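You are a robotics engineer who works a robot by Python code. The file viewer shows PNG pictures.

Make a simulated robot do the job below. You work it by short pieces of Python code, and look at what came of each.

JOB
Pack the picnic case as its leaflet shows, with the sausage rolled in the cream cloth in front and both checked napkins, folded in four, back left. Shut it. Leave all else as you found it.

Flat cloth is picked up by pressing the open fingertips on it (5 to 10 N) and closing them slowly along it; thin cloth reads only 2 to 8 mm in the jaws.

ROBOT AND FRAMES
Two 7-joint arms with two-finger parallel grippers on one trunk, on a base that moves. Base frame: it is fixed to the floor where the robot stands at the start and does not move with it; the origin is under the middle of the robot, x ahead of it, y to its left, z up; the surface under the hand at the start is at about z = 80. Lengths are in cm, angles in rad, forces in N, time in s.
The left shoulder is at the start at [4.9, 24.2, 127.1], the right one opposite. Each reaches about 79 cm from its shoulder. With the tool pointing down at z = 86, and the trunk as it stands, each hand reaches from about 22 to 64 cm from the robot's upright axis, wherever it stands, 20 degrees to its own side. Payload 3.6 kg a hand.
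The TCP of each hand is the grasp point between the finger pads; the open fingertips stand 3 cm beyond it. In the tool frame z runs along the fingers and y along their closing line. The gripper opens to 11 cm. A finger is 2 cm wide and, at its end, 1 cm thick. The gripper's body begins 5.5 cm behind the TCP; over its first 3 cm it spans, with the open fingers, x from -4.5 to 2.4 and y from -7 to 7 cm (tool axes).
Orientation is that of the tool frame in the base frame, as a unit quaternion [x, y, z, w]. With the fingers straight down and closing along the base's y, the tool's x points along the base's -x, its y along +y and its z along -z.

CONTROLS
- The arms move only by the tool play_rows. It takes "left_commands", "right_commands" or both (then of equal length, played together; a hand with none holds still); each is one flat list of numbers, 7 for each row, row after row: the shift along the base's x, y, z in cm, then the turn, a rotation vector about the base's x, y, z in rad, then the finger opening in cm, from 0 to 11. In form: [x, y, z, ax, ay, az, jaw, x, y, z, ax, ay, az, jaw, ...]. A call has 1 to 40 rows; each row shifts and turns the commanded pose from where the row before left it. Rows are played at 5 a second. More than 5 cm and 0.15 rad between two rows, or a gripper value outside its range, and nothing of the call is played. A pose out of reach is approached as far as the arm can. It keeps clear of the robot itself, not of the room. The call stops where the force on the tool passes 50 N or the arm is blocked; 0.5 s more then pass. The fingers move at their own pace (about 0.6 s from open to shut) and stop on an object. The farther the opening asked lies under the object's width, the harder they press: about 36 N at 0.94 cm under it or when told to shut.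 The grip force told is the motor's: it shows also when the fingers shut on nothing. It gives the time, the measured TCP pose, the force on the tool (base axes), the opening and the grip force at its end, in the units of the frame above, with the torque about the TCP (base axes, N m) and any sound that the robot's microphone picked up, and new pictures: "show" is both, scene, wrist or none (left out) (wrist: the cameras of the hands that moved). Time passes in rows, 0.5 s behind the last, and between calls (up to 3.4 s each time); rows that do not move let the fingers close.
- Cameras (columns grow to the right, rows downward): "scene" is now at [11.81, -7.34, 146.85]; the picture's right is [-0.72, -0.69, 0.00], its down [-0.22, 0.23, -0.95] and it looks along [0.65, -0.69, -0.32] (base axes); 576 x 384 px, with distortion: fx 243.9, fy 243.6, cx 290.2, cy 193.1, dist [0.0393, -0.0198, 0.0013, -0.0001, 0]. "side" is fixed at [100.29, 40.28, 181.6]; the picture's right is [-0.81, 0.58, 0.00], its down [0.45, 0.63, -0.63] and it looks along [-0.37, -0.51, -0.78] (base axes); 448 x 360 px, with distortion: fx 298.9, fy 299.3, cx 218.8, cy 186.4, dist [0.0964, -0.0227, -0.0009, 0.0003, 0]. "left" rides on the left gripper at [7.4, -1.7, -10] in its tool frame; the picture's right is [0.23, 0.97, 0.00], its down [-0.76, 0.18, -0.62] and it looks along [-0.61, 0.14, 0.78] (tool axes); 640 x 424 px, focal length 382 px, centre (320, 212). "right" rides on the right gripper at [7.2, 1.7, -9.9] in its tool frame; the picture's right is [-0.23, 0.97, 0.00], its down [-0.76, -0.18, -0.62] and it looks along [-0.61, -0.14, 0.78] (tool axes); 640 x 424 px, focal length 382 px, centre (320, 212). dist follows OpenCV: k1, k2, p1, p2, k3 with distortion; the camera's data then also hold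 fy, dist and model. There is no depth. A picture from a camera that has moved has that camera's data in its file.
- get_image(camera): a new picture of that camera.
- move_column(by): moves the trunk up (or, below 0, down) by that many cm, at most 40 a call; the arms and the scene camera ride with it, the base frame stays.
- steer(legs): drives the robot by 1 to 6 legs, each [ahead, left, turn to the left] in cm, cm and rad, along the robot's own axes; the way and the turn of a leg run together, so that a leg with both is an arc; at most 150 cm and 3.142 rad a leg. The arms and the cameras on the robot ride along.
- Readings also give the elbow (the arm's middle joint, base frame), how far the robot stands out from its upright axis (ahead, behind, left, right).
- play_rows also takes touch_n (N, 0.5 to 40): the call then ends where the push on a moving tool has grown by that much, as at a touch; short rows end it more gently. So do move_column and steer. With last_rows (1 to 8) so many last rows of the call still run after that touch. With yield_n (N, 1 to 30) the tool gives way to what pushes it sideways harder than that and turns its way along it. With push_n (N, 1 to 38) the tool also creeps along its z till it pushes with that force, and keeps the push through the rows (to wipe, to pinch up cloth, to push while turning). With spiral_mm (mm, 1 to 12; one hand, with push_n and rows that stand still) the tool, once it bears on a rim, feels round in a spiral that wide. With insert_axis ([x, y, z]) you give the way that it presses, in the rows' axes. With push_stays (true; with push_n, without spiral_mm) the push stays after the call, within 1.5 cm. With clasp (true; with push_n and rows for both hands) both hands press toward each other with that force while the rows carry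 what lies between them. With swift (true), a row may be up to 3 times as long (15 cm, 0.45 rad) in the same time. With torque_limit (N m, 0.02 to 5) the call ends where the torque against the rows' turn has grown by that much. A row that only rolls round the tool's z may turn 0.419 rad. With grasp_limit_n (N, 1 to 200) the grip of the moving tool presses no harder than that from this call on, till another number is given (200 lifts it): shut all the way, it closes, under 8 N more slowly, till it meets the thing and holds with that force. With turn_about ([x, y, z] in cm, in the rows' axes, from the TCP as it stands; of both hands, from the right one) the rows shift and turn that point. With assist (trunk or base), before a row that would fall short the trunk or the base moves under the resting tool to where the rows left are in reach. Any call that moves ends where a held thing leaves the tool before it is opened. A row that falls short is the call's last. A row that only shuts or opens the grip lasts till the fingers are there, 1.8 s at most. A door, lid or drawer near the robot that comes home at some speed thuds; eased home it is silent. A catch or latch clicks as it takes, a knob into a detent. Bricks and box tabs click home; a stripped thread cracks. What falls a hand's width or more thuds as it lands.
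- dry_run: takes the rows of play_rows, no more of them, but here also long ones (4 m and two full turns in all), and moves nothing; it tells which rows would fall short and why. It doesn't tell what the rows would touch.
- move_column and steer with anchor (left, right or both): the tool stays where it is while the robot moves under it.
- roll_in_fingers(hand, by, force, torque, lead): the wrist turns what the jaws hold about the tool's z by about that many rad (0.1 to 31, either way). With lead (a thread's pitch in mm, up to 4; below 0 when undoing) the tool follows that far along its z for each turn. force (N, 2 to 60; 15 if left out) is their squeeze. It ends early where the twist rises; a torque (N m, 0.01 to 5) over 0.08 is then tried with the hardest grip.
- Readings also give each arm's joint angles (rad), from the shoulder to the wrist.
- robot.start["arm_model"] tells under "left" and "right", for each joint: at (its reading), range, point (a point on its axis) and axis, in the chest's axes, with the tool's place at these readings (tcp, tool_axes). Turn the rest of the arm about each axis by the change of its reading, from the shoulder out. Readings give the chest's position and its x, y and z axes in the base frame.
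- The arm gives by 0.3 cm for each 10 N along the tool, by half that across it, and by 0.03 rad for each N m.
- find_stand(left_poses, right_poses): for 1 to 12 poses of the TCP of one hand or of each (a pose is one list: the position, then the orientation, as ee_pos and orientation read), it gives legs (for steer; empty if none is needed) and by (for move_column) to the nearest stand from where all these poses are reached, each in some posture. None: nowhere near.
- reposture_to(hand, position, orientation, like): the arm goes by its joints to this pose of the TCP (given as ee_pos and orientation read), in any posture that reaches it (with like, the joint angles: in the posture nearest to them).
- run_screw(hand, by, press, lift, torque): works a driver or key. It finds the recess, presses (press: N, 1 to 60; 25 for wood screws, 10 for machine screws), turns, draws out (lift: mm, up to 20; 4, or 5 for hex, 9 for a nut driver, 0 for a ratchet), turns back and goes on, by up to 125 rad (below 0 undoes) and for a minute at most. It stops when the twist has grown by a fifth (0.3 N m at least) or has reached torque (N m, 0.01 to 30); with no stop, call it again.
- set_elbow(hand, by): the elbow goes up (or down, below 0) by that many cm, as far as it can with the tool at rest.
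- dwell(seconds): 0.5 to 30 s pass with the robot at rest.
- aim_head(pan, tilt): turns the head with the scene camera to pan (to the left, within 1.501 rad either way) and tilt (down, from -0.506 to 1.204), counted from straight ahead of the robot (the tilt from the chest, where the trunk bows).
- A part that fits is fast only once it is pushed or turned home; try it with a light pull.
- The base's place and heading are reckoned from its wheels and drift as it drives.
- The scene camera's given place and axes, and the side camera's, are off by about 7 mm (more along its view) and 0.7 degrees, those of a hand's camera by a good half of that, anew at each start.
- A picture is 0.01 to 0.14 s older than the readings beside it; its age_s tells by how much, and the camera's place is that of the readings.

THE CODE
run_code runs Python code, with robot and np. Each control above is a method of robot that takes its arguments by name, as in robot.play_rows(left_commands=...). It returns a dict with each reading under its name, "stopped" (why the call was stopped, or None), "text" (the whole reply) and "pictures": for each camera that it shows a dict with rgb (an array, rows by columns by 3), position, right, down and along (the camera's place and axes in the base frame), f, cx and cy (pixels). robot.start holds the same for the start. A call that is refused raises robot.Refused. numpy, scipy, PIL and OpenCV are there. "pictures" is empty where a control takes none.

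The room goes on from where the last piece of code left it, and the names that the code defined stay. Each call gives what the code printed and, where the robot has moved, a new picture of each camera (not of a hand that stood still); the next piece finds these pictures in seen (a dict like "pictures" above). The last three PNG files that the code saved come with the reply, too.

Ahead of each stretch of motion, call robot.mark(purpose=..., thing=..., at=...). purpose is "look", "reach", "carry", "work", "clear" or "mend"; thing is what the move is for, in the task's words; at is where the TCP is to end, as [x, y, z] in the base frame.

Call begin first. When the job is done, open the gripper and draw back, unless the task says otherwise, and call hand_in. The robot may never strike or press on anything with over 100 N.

Request:
begin()

```text
The code runs in /workdir/runs/start0.
clock: 0.0
left_ee_pos: [41.26, -4.49, 129.82]
left_orientation: [-0.005, 1.0, -0.003, 0.0]
left_ft_force: [0.0, 0.0, 0.0]
left_wrist_torque: [0.0, 0.0, 0.0]
left_grip_width: 11.02
left_finger_force: 0.1
left_joint angles: [2.278, 0.031, -1.689, 1.318, -1.609, 2.007, -2.527]
left_elbow: [30.5, 22.32, 145.1]
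right_ee_pos: [28.81, -37.52, 123.61]
right_orientation: [-0.002, 1.0, 0.003, 0.001]
right_ft_force: [0.0, 0.0, 0.0]
right_wrist_torque: [0.0, 0.0, 0.0]
right_grip_width: 11.02
right_finger_force: 0.1
right_joint angles: [0.342, 2.405, -0.148, 2.239, 2.773, -1.473, 0.778]
right_elbow: [1.81, -45.4, 149.91]
trunk travel left (down, up): [-38.6, 37.7]
robot x, y, heading: [-0.07, 0.12, -0.001]
stands out: [47.0, 27.0, 30.0, 53.0]
chest position: [2.99, -0.0, 127.24]
chest axes: [[0.9966, 0.0, -0.0819], [0.0, 1.0, 0.0002], [0.0819, -0.0002, 0.9966]]
head pan, tilt: [-0.81, 0.325]
at 0 s; pictures: scene, right, left, side
```

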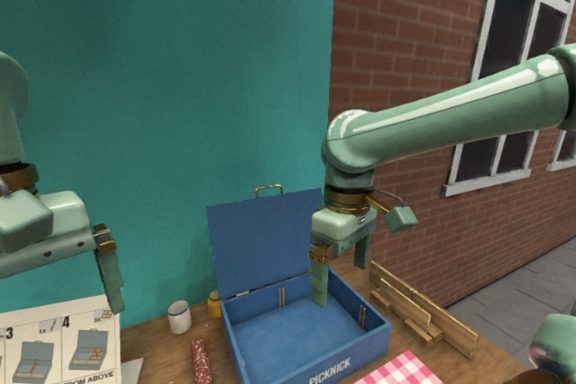

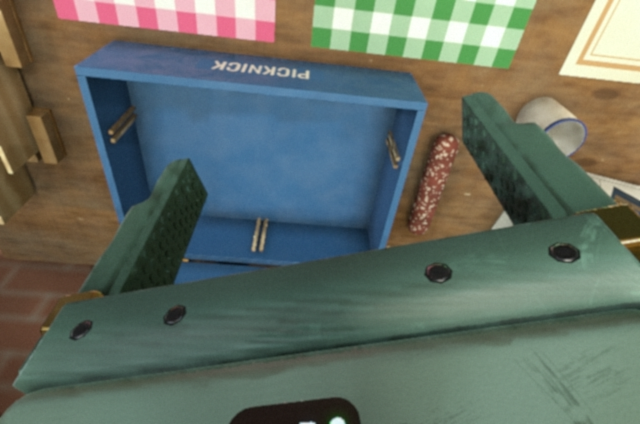

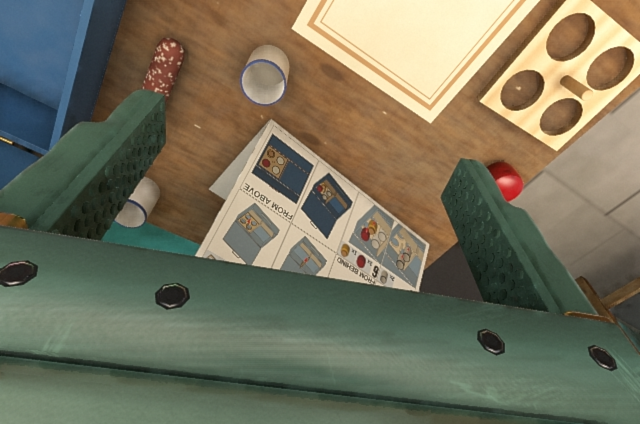

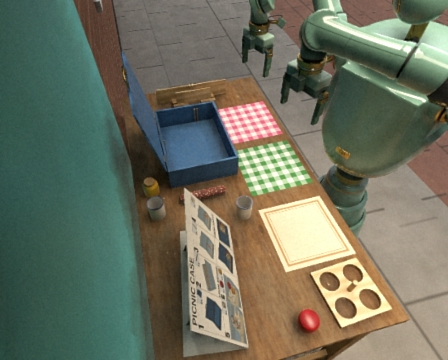

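```python
import cv2, json
from PIL import Image
print(robot.start.keys())
P=robot.start['pictures']
for k,v in P.items():
    print(k,{a:(b if a!='rgb' else b.shape) for a,b in v.items()})
def save(name,rgb,box=None,s=3):
    im=Image.fromarray(np.asarray(rgb).astype(np.uint8))
    if box: im=im.crop(box)
    im=im.resize((int(im.width*s),int(im.height*s)),Image.LANCZOS)
    im.save(name)
save('side.png',P['side']['rgb'],None,3)
save('l.png',P['left']['rgb'],(180,110,440,300),5)
print(robot.start['arm_model'])
print(robot.start['text'])
```

```text
dict_keys(['stopped', 'text', 'clock', 'left_ee_pos', 'left_orientation', 'left_ft_force', 'left_wrist_torque', 'left_grip_width', 'left_finger_force', 'left_joint angles', 'left_elbow', 'right_ee_pos', 'right_orientation', 'right_ft_force', 'right_wrist_torque', 'right_grip_width', 'right_finger_force', 'right_joint angles', 'right_elbow', 'trunk travel left (down, up)', 'robot x, y, heading', 'stands out', 'chest position', 'chest axes', 'head pan, tilt', 'pictures', 'arm_model'])
scene {'position': array([ 11.81,  -7.34, 146.85]), 'right': array([-7.240e-01, -6.898e-01,  1.000e-04]), 'down': array([-0.2209,  0.2317, -0.9474]), 'along': array([ 0.6535, -0.6859, -0.3201]), 'f': 243.9, 'cx': 290.2, 'cy': 193.1, 'fy': 243.6, 'dist': array([ 0.0393, -0.0198,  0.0013, -0.0001,  0.    ]), 'model': 'radial', 'age_s': 0.036, 'rgb': (384, 576, 3)}
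right {'position': array([ 21.59, -35.92, 133.52]), 'right': array([0.224 , 0.9746, 0.0074]), 'down': array([ 0.7608, -0.1797,  0.6236]), 'along': array([ 0.609 , -0.1341, -0.7817]), 'f': 382.3, 'cx': 320.0, 'cy': 212.0, 'age_s': 0.043, 'rgb': (424, 640, 3)}
left {'position': array([ 33.86,  -6.22, 139.82]), 'right': array([-0.2357,  0.9718, -0.0047]), 'down': array([0.7597, 0.1873, 0.6228]), 'along': array([ 0.6061,  0.1432, -0.7824]), 'f': 382.3, 'cx': 320.0, 'cy': 212.0, 'age_s': 0.037, 'rgb': (424, 640, 3)}
side {'position': array([100.29,  40.28, 181.6 ]), 'right': array([-0.814 ,  0.5808,  0.    ]), 'down': array([ 0.4513,  0.6325, -0.6294]), 'along': array([-0.3656, -0.5124, -0.777 ]), 'f': 298.9, 'cx': 218.8, 'cy': 186.4, 'fy': 299.3, 'dist': array([ 0.0964, -0.0227, -0.0009,  0.0003,  0.    ]), 'model': 'radial', 'age_s': 0.017, 'rgb': (360, 448, 3)}
{'left': {'at': [2.27696, 0.03142, -1.68896, 1.31825, -1.6085, 2.00678, -2.52671], 'range': [[-1.15192, 2.96706], [-0.40143, 2.56563], [-2.56563, 2.56563], [0.03491, 2.51327], [-2.86234, 2.86234], [-2.86234, 2.86234], [-3.00197, 3.00197]], 'point': [[1.95, 17.39, 0.02], [1.95, 24.2, 0.02], [9.07, 24.49, 6.09], [25.97, 22.28, 20.06], [30.68, 14.31, 22.82], [36.3, -4.36, 24.68], [36.76, -4.38, 19.2]], 'axis': [[0.0, -1.0, 0.0002], [-0.6492, 0.0002, 0.7606], [-0.7603, -0.0315, -0.6488], [0.6418, 0.1176, -0.7578], [-0.287, 0.9532, -0.0952], [0.4508, 0.714, 0.5357], [-0.0826, 0.0049, 0.9966]], 'slides': [False, False, False, False, False, False, False], 'tcp': [37.87, -4.45, 5.75], 'tool_axes': [[-0.9966, -0.0084, -0.0825], [-0.008, 1.0, -0.0055], [0.0826, -0.0049, -0.9966]]}, 'right': {'at': [0.34226, 2.40541, -0.14765, 2.24013, 2.77403, -1.47288, 0.77754], 'range': [[-1.15192, 2.96706], [-0.40143, 2.56563], [-2.56563,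 2.56563], [0.03491, 2.51327], [-2.86234, 2.86234], [-2.86234, 2.86234], [-3.00197, 3.00197]], 'point': [[1.95, -17.34, 0.03], [1.95, -24.15, 0.03], [-0.38, -30.43, 6.56], [-3.01, -45.41, 22.51], [6.57, -44.09, 22.28], [24.41, -37.61, 17.47], [24.88, -37.57, 11.99]], 'axis': [[0.0, -1.0, 0.0002], [-0.9418, 0.0, -0.336], [-0.249, -0.6713, 0.6981], [-0.0846, 0.7332, 0.6748], [0.9112, 0.331, -0.2454], [0.6496, -0.6118, -0.4513], [0.0842, 0.007, -0.9964]], 'slides': [False, False, False, False, False, False, False], 'tcp': [26.01, -37.48, -1.46], 'tool_axes': [[-0.9964, -0.003, -0.0842], [-0.0035, 1.0, 0.0067], [0.0842, 0.007, -0.9964]]}}
clock: 0.0
left_ee_pos: [41.26, -4.49, 129.82]
left_orientation: [-0.005, 1.0, -0.003, 0.0]
left_ft_force: [0.0, 0.0, 0.0]
left_wrist_torque: [0.0, 0.0, 0.0]
left_grip_width: 11.02
left_finger_force: 0.1
left_joint angles: [2.278, 0.031, -1.689, 1.318, -1.609, 2.007, -2.527]
left_elbow: [30.5, 22.32, 145.1]
right_ee_pos: [28.81, -37.52, 123.61]
right_orientation: [-0.002, 1.0, 0.003, 0.001]
right_ft_force: [0.0, 0.0, 0.0]
right_wrist_torque: [0.0, 0.0, 0.0]
right_grip_width: 11.02
right_finger_force: 0.1
right_joint angles: [0.342, 2.405, -0.148, 2.239, 2.773, -1.473, 0.778]
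right_elbow: [1.81, -45.4, 149.91]
trunk travel left (down, up): [-38.6, 37.7]
robot x, y, heading: [-0.07, 0.12, -0.001]
stands out: [47.0, 27.0, 30.0, 53.0]
chest position: [2.99, -0.0, 127.24]
chest axes: [[0.9966, 0.0, -0.0819], [0.0, 1.0, 0.0002], [0.0819, -0.0002, 0.9966]]
head pan, tilt: [-0.81, 0.325]
at 0 s; pictures: side.png, l.png
```

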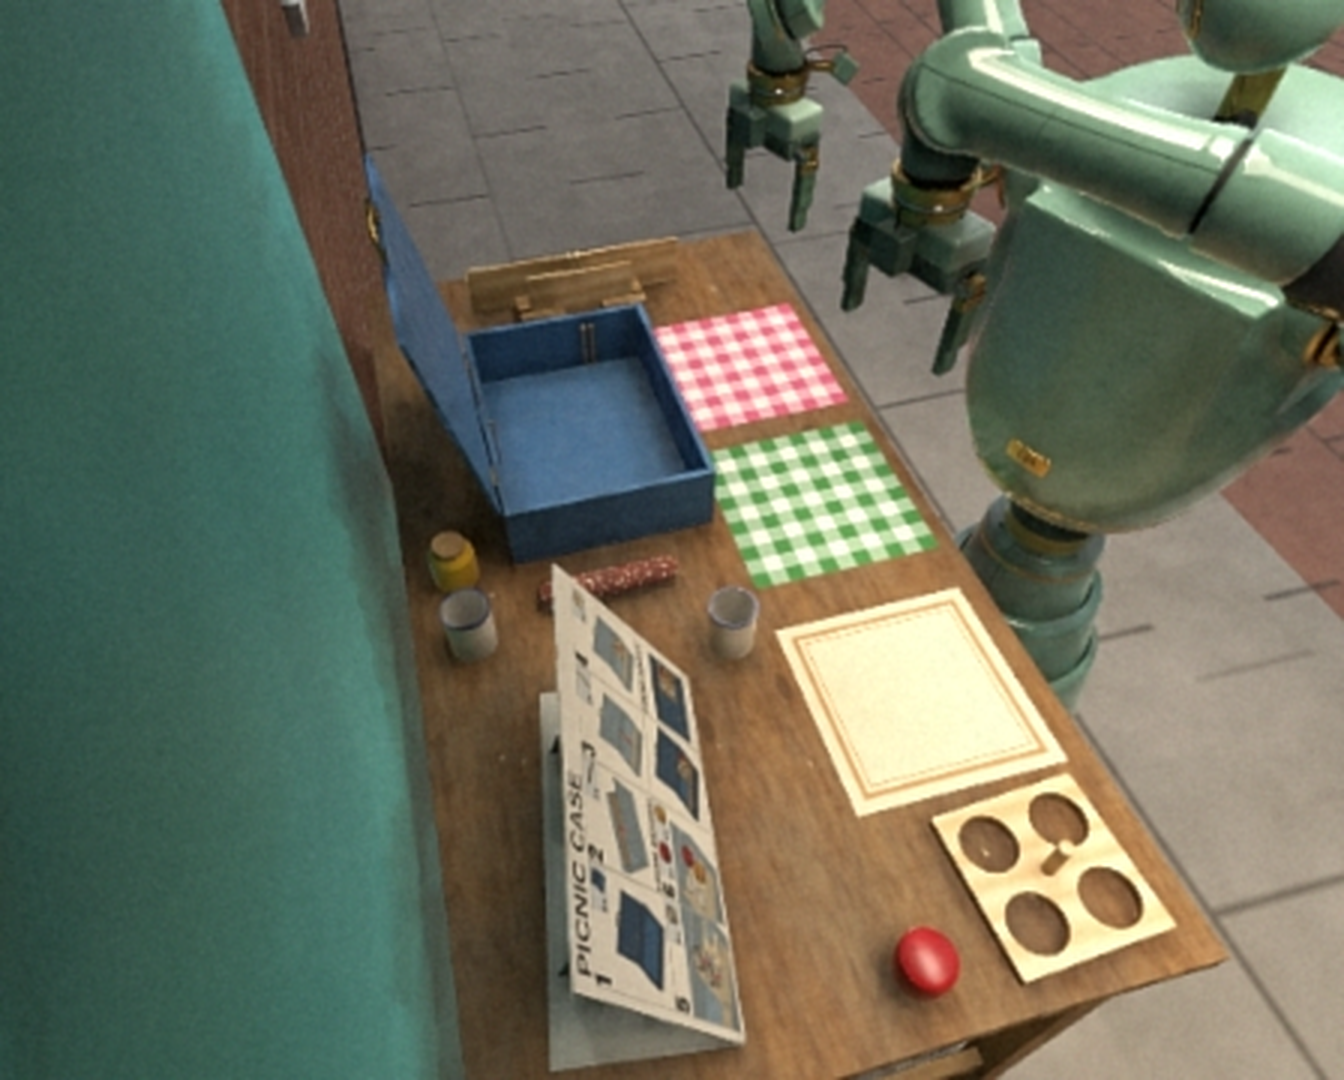

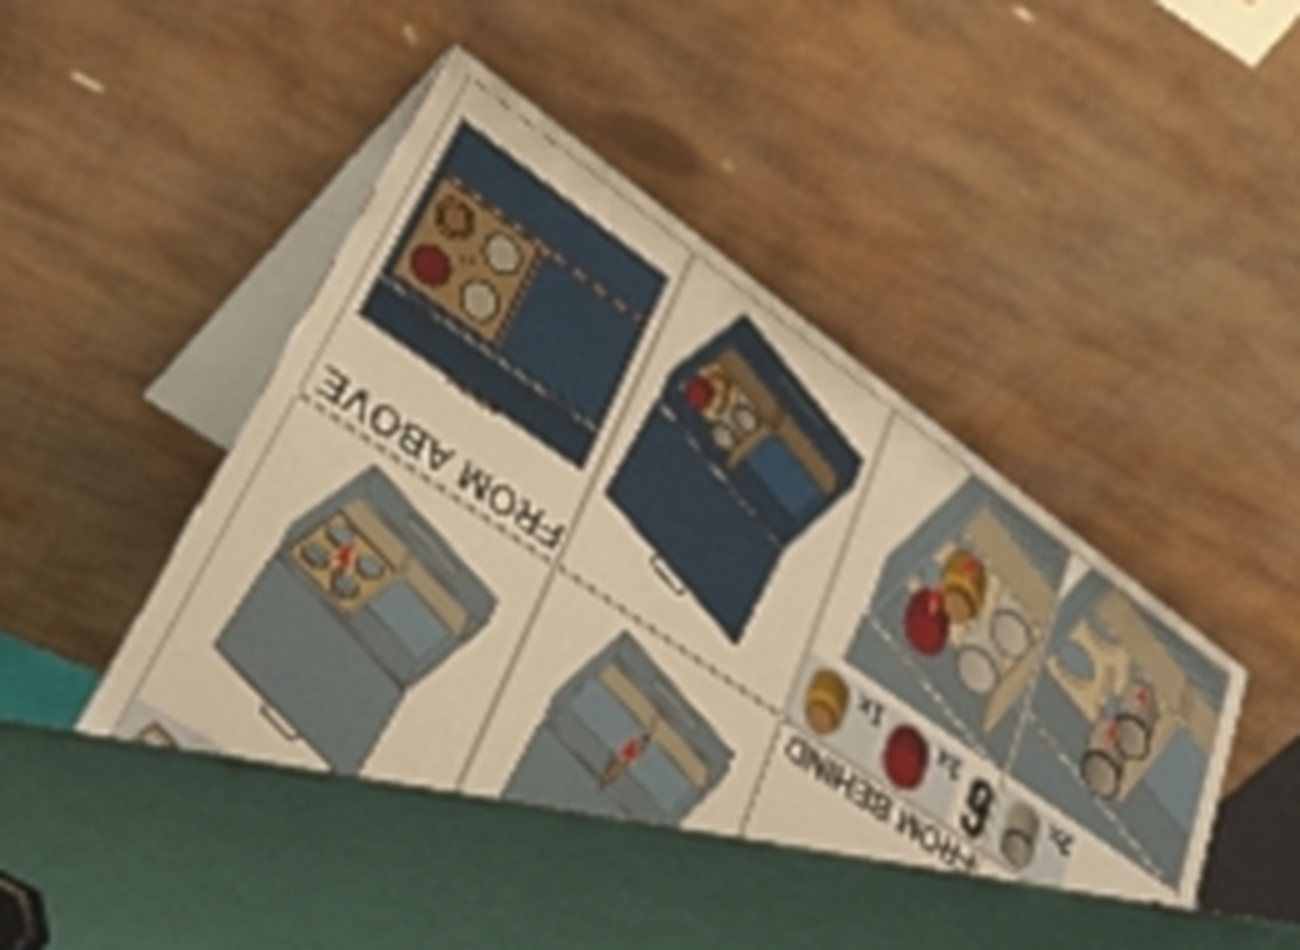

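```python
def ray(c,u,v):
    f=c['f']; fy=c.get('fy',f)
    K=np.array([[f,0,c['cx']],[0,fy,c['cy']],[0,0,1.]])
    d=np.asarray(c.get('dist',np.zeros(5)),float)
    x,y=cv2.undistortPoints(np.array([[[u,v]]],float),K,d)[0,0]
    r=np.asarray(c['right'])*x+np.asarray(c['down'])*y+np.asarray(c['along'])
    return np.asarray(c['position'],float),r/np.linalg.norm(r)
def onz(c,u,v,z=80):
    p,r=ray(c,u,v); return p+r*(z-p[2])/r[2]
def proj(c,X):
    X=np.atleast_2d(np.asarray(X,float))-np.asarray(c['position'])
    Y=np.stack([X@c['right'],X@c['down'],X@c['along']],1)
    f=c['f']; fy=c.get('fy',f)
    K=np.array([[f,0,c['cx']],[0,fy,c['cy']],[0,0,1.]])
    d=np.asarray(c.get('dist',np.zeros(5)),float)
    return cv2.projectPoints(Y,np.zeros(3),np.zeros(3),K,d)[0][:,0]
def tri(*obs):
    A=np.zeros((3,3));b=np.zeros(3);L=[]
    for c,u,v in obs:
        p,r=ray(c,u,v);M=np.eye(3)-np.outer(r,r);A+=M;b+=M@p;L.append((p,M))
    X=np.linalg.solve(A,b)
    return X,[round(float(np.linalg.norm(M@(X-p))),2) for p,M in L]
np.set_printoptions(precision=2,suppress=True,linewidth=160)
S=P['side']
pts={'table near-left':(1226,960),'table near-right':(755,230),'leaf bl':(744,1045),'cream1':(776,631),'cream2':(960,588),'cream3':(1067,762),'cream4':(858,815),
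'g1':(863,423),'g2':(938,546),'g3':(760,590),'p1':(789,304),'p2':(848,401),'tray':(1055,875),'apple':(927,970),'cup1':(733,645),'cup2':(473,650),'jar':(455,580),'caseFL':(712,521),'caseBL':(513,563),'saus1':(540,598),'saus2':(678,570),'div1':(470,310),'div2':(678,275)}
for k,(u,v) in pts.items(): print(k,onz(S,u/3,v/3))
```

```text
table near-left [35.49 51.02 80.  ]
table near-right [-13.78 -85.09  80.  ]
leaf bl [81.54 29.01 80.  ]
cream1 [46.51 -6.96 80.  ]
cream2 [20.76  2.33 80.  ]
cream3 [30.39 27.8  80.  ]
cream4 [55.65 18.44 80.  ]
g1 [  8.02 -30.42  80.  ]
g2 [17.55 -4.82 80.  ]
g3 [ 43.8  -13.63  80.  ]
p1 [ -3.3  -62.23  80.  ]
p2 [  6.29 -35.85  80.  ]
tray [42.65 35.75 80.  ]
apple [61.53 34.61 80.  ]
cup1 [52.72 -8.57 80.  ]
cup2 [ 81.62 -28.26  80.  ]
jar [ 78.06 -40.28  80.  ]
caseFL [ 41.35 -27.88  80.  ]
caseBL [ 69.82 -38.22  80.  ]
saus1 [ 69.89 -30.52  80.  ]
saus2 [ 51.11 -23.28  80.  ]
div1 [ 46.15 -95.1   80.  ]
div2 [  8.05 -81.82  80.  ]
at 0 s; pictures: none, as the robot has not moved
```

```python
robot.mark(purpose="look",thing="leaflet",at=[41.26,-4.49,129.82])
r=robot.aim_head(pan=0.0,tilt=0.66)
print(r['text'])
H1=r['pictures']['scene']
save('h.png',H1['rgb'],None,2.5)
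```

```text
clock: 1.5
left_ee_pos: [41.26, -4.49, 129.82]
left_orientation: [-0.005, 1.0, -0.003, 0.0]
left_ft_force: [0.1, 0.0, 0.0]
left_wrist_torque: [-0.01, 0.0, 0.0]
left_grip_width: 11.02
left_finger_force: 0.0
left_joint angles: [2.278, 0.031, -1.689, 1.318, -1.609, 2.007, -2.527]
left_elbow: [30.5, 22.32, 145.1]
right_ee_pos: [28.81, -37.52, 123.61]
right_orientation: [-0.002, 1.0, 0.003, 0.001]
right_ft_force: [0.0, -0.1, 0.0]
right_wrist_torque: [0.01, 0.01, 0.0]
right_grip_width: 11.02
right_finger_force: 0.0
right_joint angles: [0.342, 2.405, -0.148, 2.239, 2.773, -1.473, 0.777]
right_elbow: [1.81, -45.4, 149.91]
trunk travel left (down, up): [-38.6, 37.7]
robot x, y, heading: [-0.07, 0.12, -0.001]
stands out: [47.0, 27.0, 30.0, 53.0]
chest position: [2.99, -0.0, 127.24]
chest axes: [[0.9966, 0.0, -0.0819], [0.0, 1.0, 0.0002], [0.0819, -0.0002, 0.9966]]
head pan, tilt: [-0.002, 0.66]
at 2 s; pictures: scene, side, h.png
```

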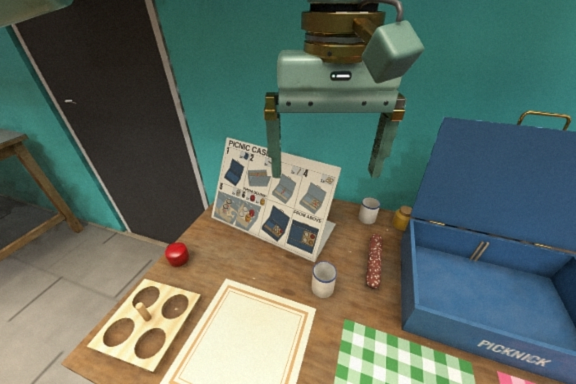

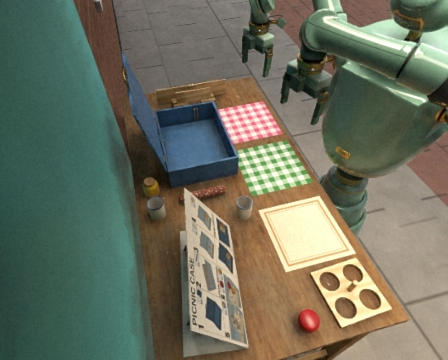

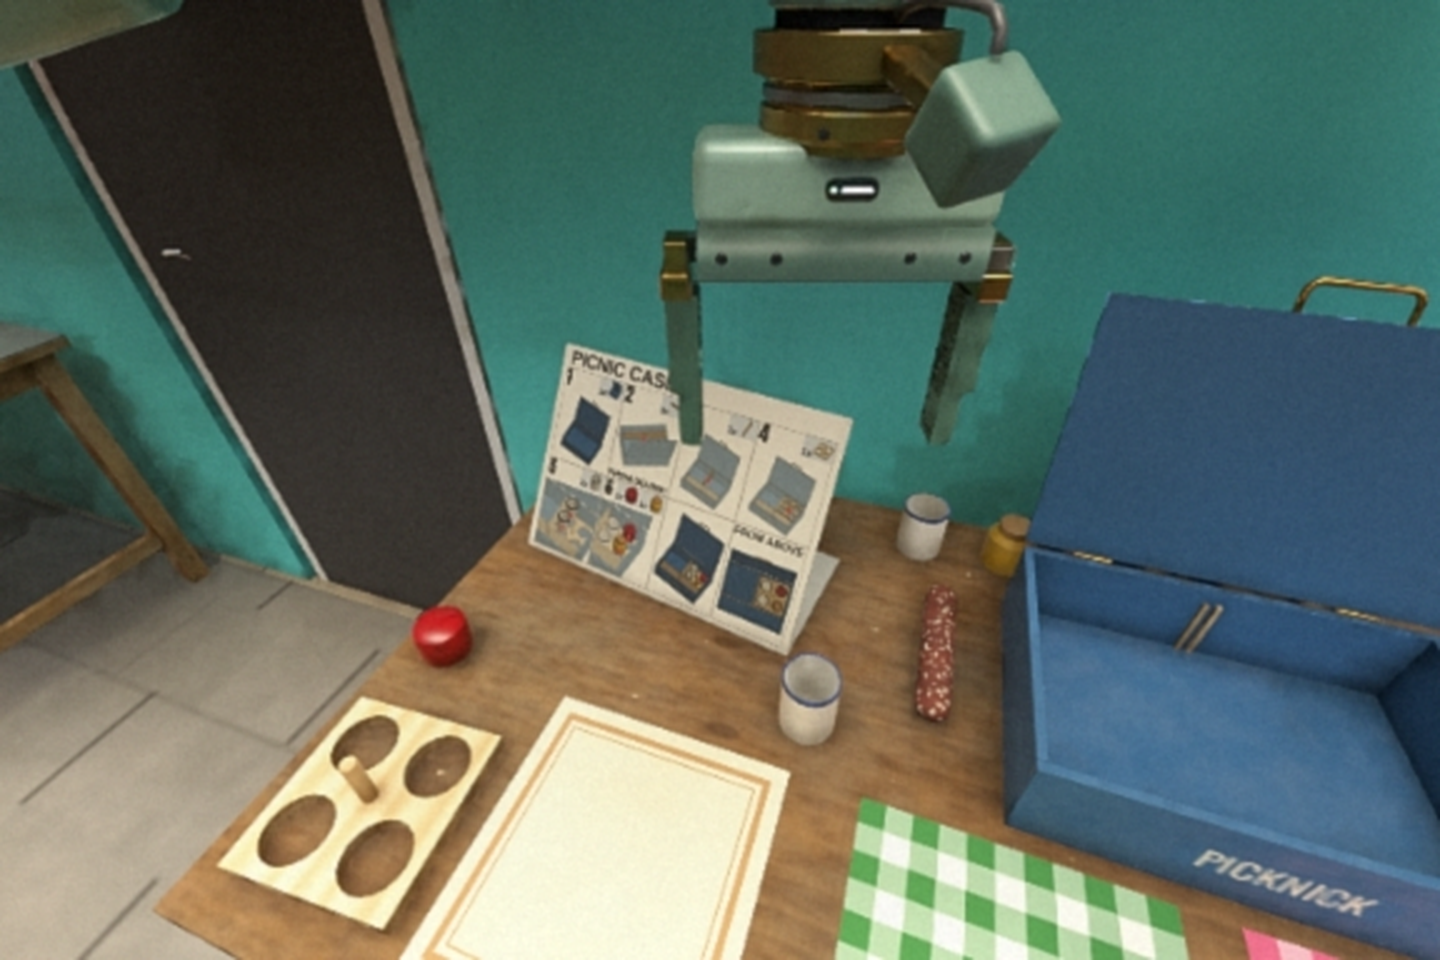

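```python
def grab(cam,n=6):
    acc=None
    for i in range(n):
        r=robot.get_image(camera=cam)
        c=r['pictures'][cam]
        a=c['rgb'].astype(np.float32)
        acc=a if acc is None else acc+a
    c=dict(c); c['rgb']=np.clip(acc/n,0,255)
    return c
H1=grab('scene',8); L0=grab('left',8); S0=grab('side',8); R0=grab('right',8)
def rect(c,quad,W=1400,Hh=1000,name='r.png',sharp=1.0):
    M=cv2.getPerspectiveTransform(np.float32(quad),np.float32([[0,0],[W,0],[W,Hh],[0,Hh]]))
    im=cv2.warpPerspective(c['rgb'].astype(np.float32),M,(W,Hh),flags=cv2.INTER_LANCZOS4)
    g=cv2.GaussianBlur(im,(0,0),8); im=im+sharp*(im-g)
    Image.fromarray(np.clip(im,0,255).astype(np.uint8)).save(name)
q=np.array([(567,343),(853,418),(785,655),(528,543)])/2.5-0.3
rect(H1,q,name='r1.png',sharp=0.7)
im=Image.fromarray(L0['rgb'].astype(np.uint8)).crop((180,110,440,300)).resize((1300,950),Image.LANCZOS).rotate(180+30,Image.BICUBIC,expand=True); im.save('r2.png')
q=np.array([(572,992),(553,565),(690,680),(744,1045)])/3-0.33
rect(S0,q,name='r3.png',sharp=0.7)
```

```text
at 2 s; pictures: r1.png, r2.png, r3.png
```

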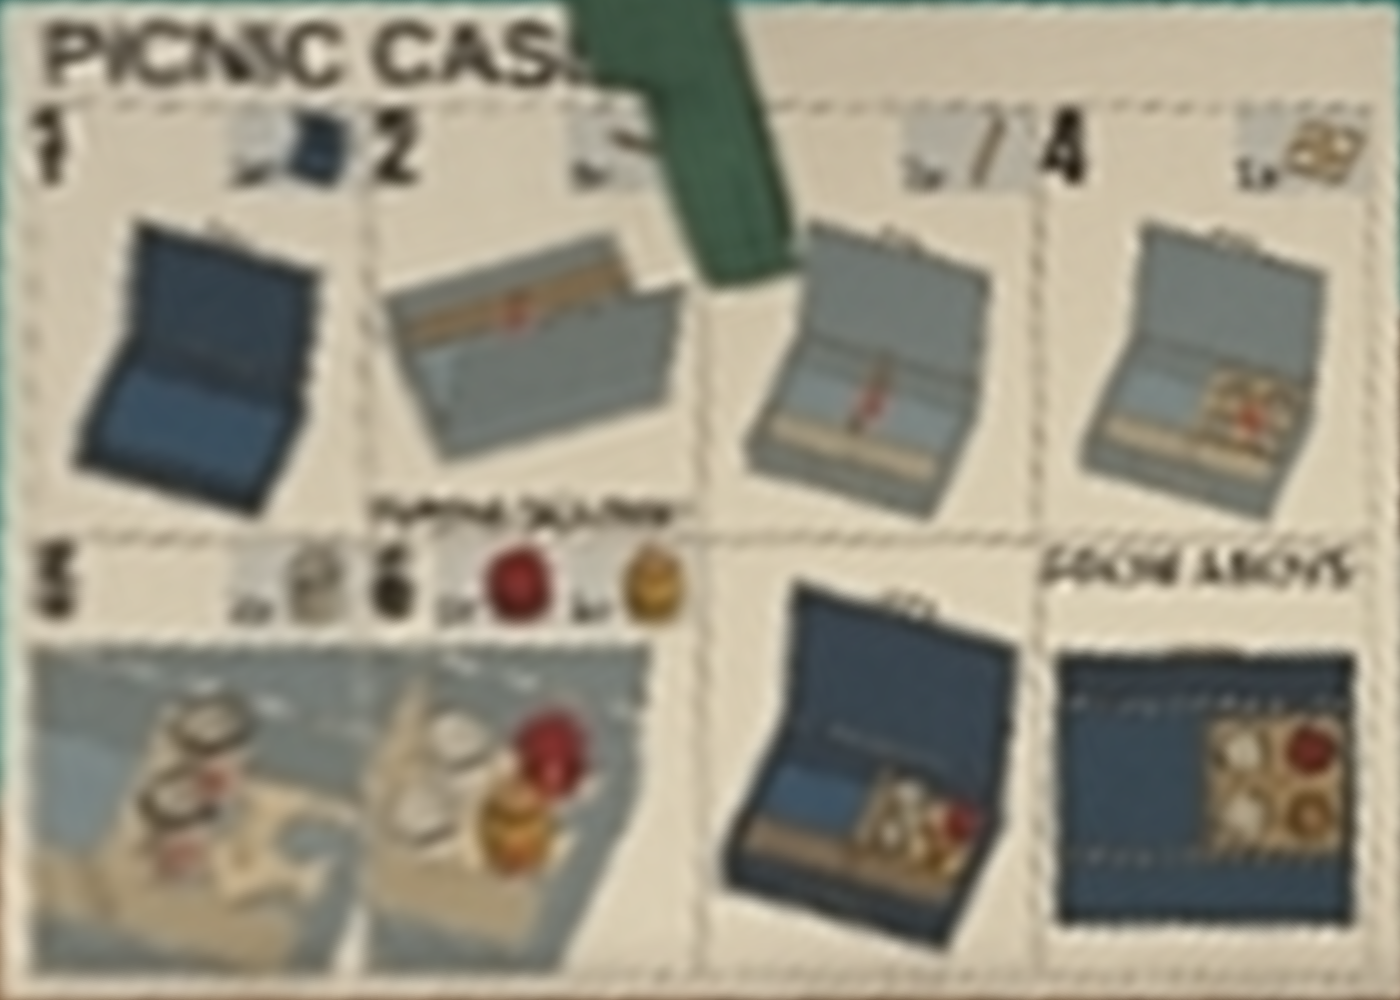

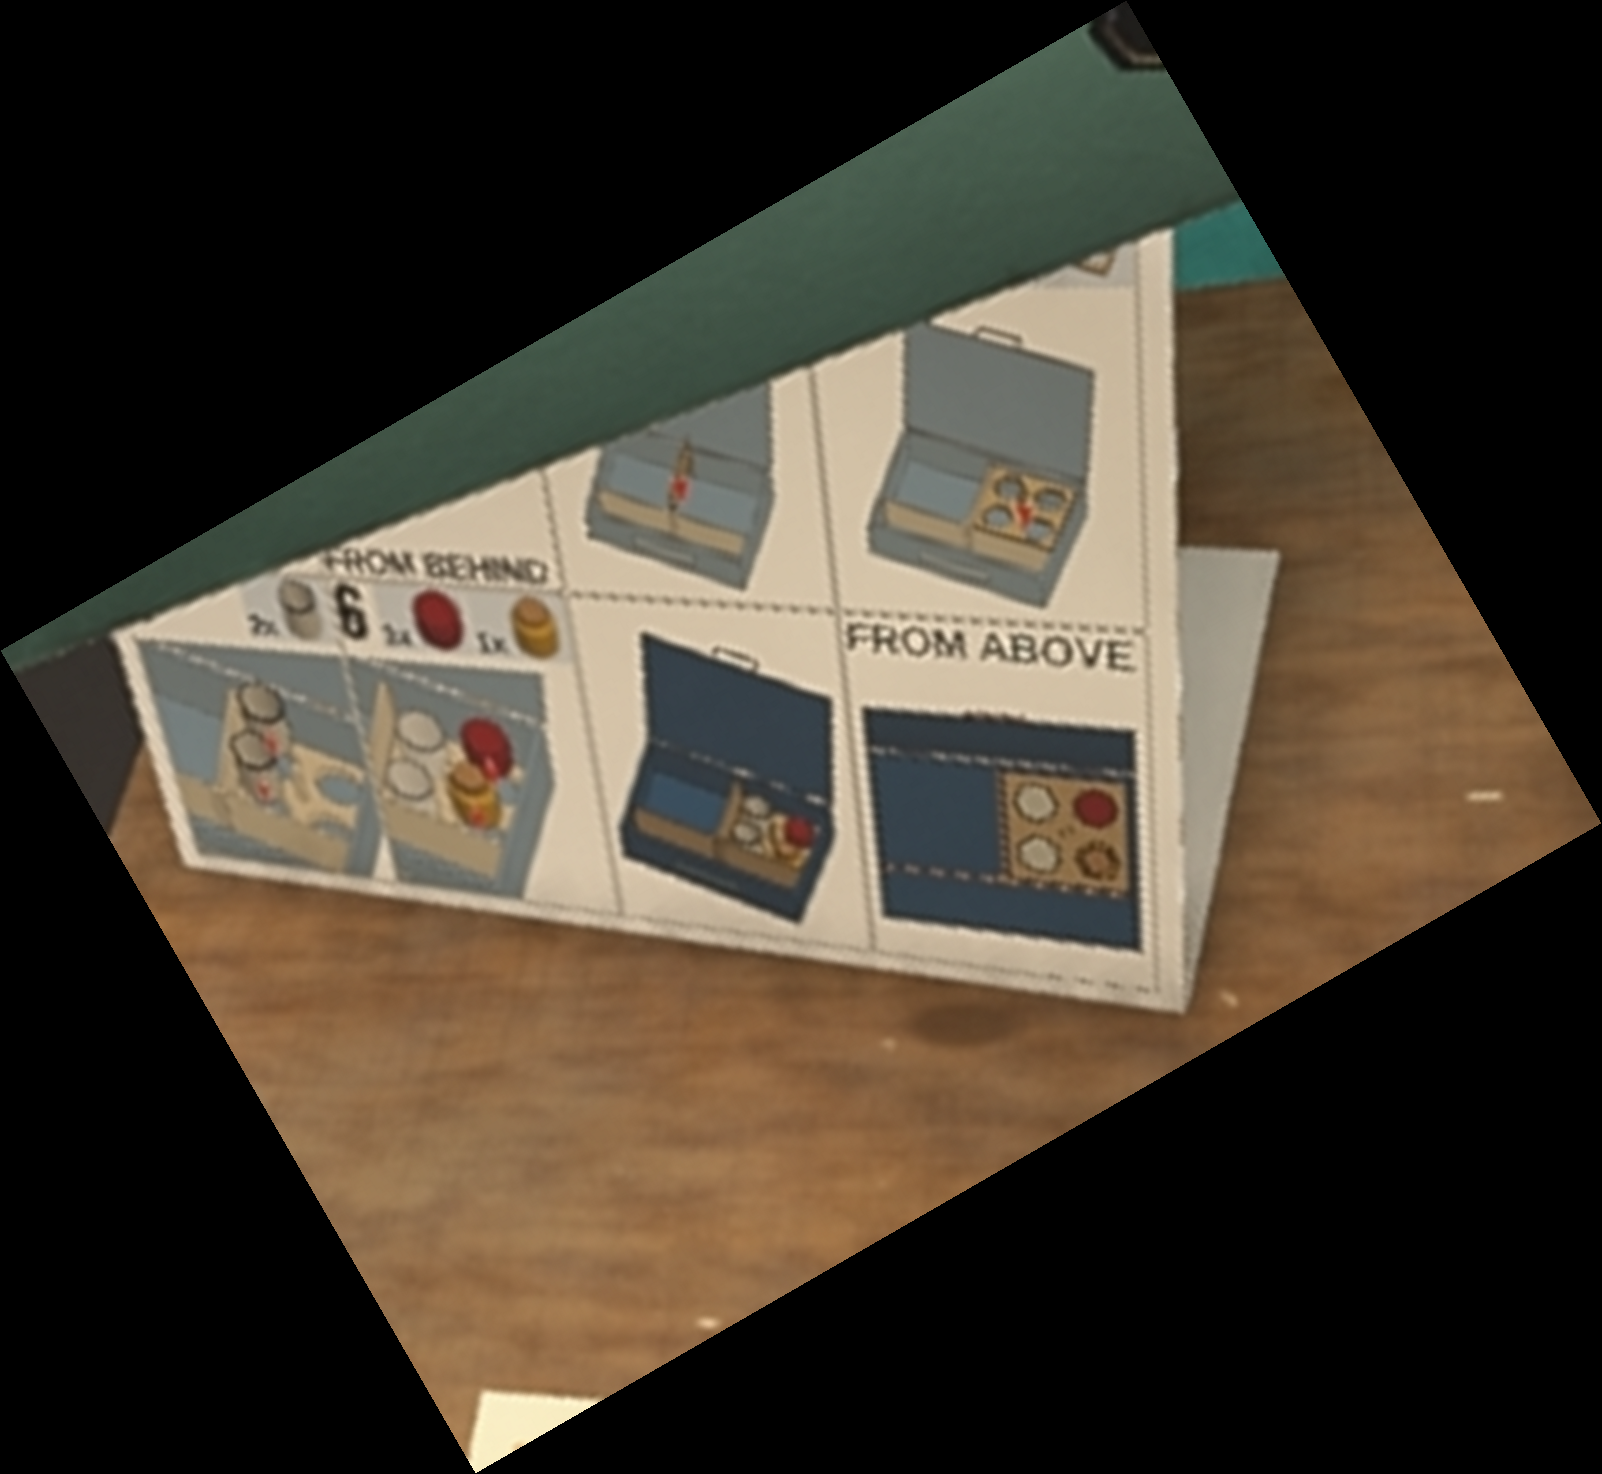

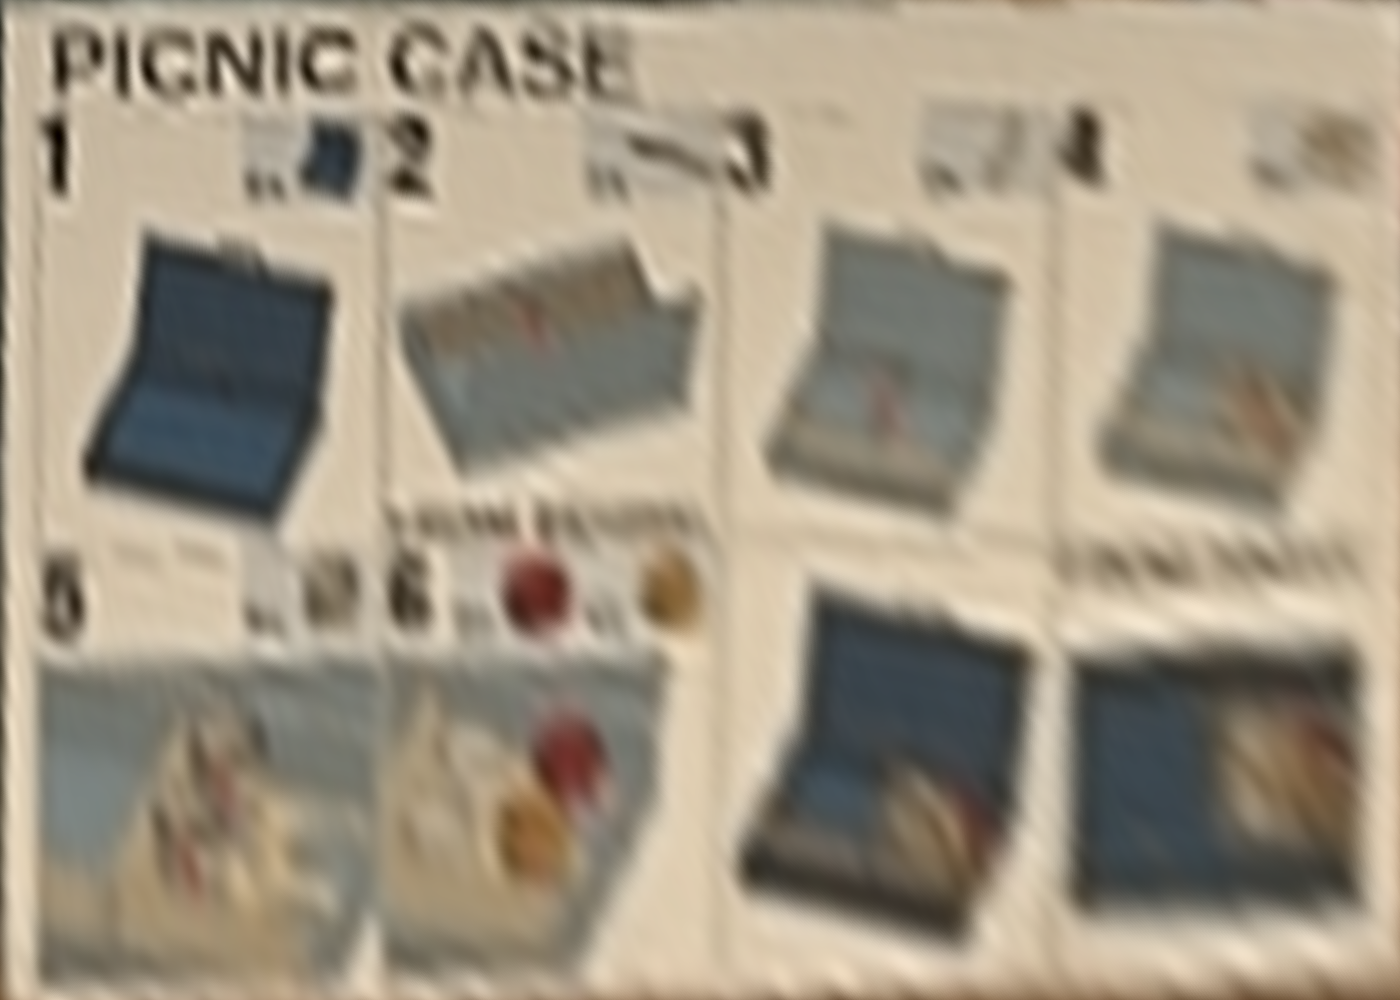

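```python
robot.mark(purpose="look",thing="case and dividers",at=[28.81,-37.52,123.61])
r=robot.aim_head(pan=-1.0,tilt=0.85)
H2=grab('scene',8)
save('h.png',H2['rgb'],None,2.5)
save('r.png',R0['rgb'],(0,0,480,300),3)
save('s.png',S0['rgb'],(120,50,300,200),8)
```

```text
at 3 s; pictures: scene, side, h.png, r.png, s.png
```

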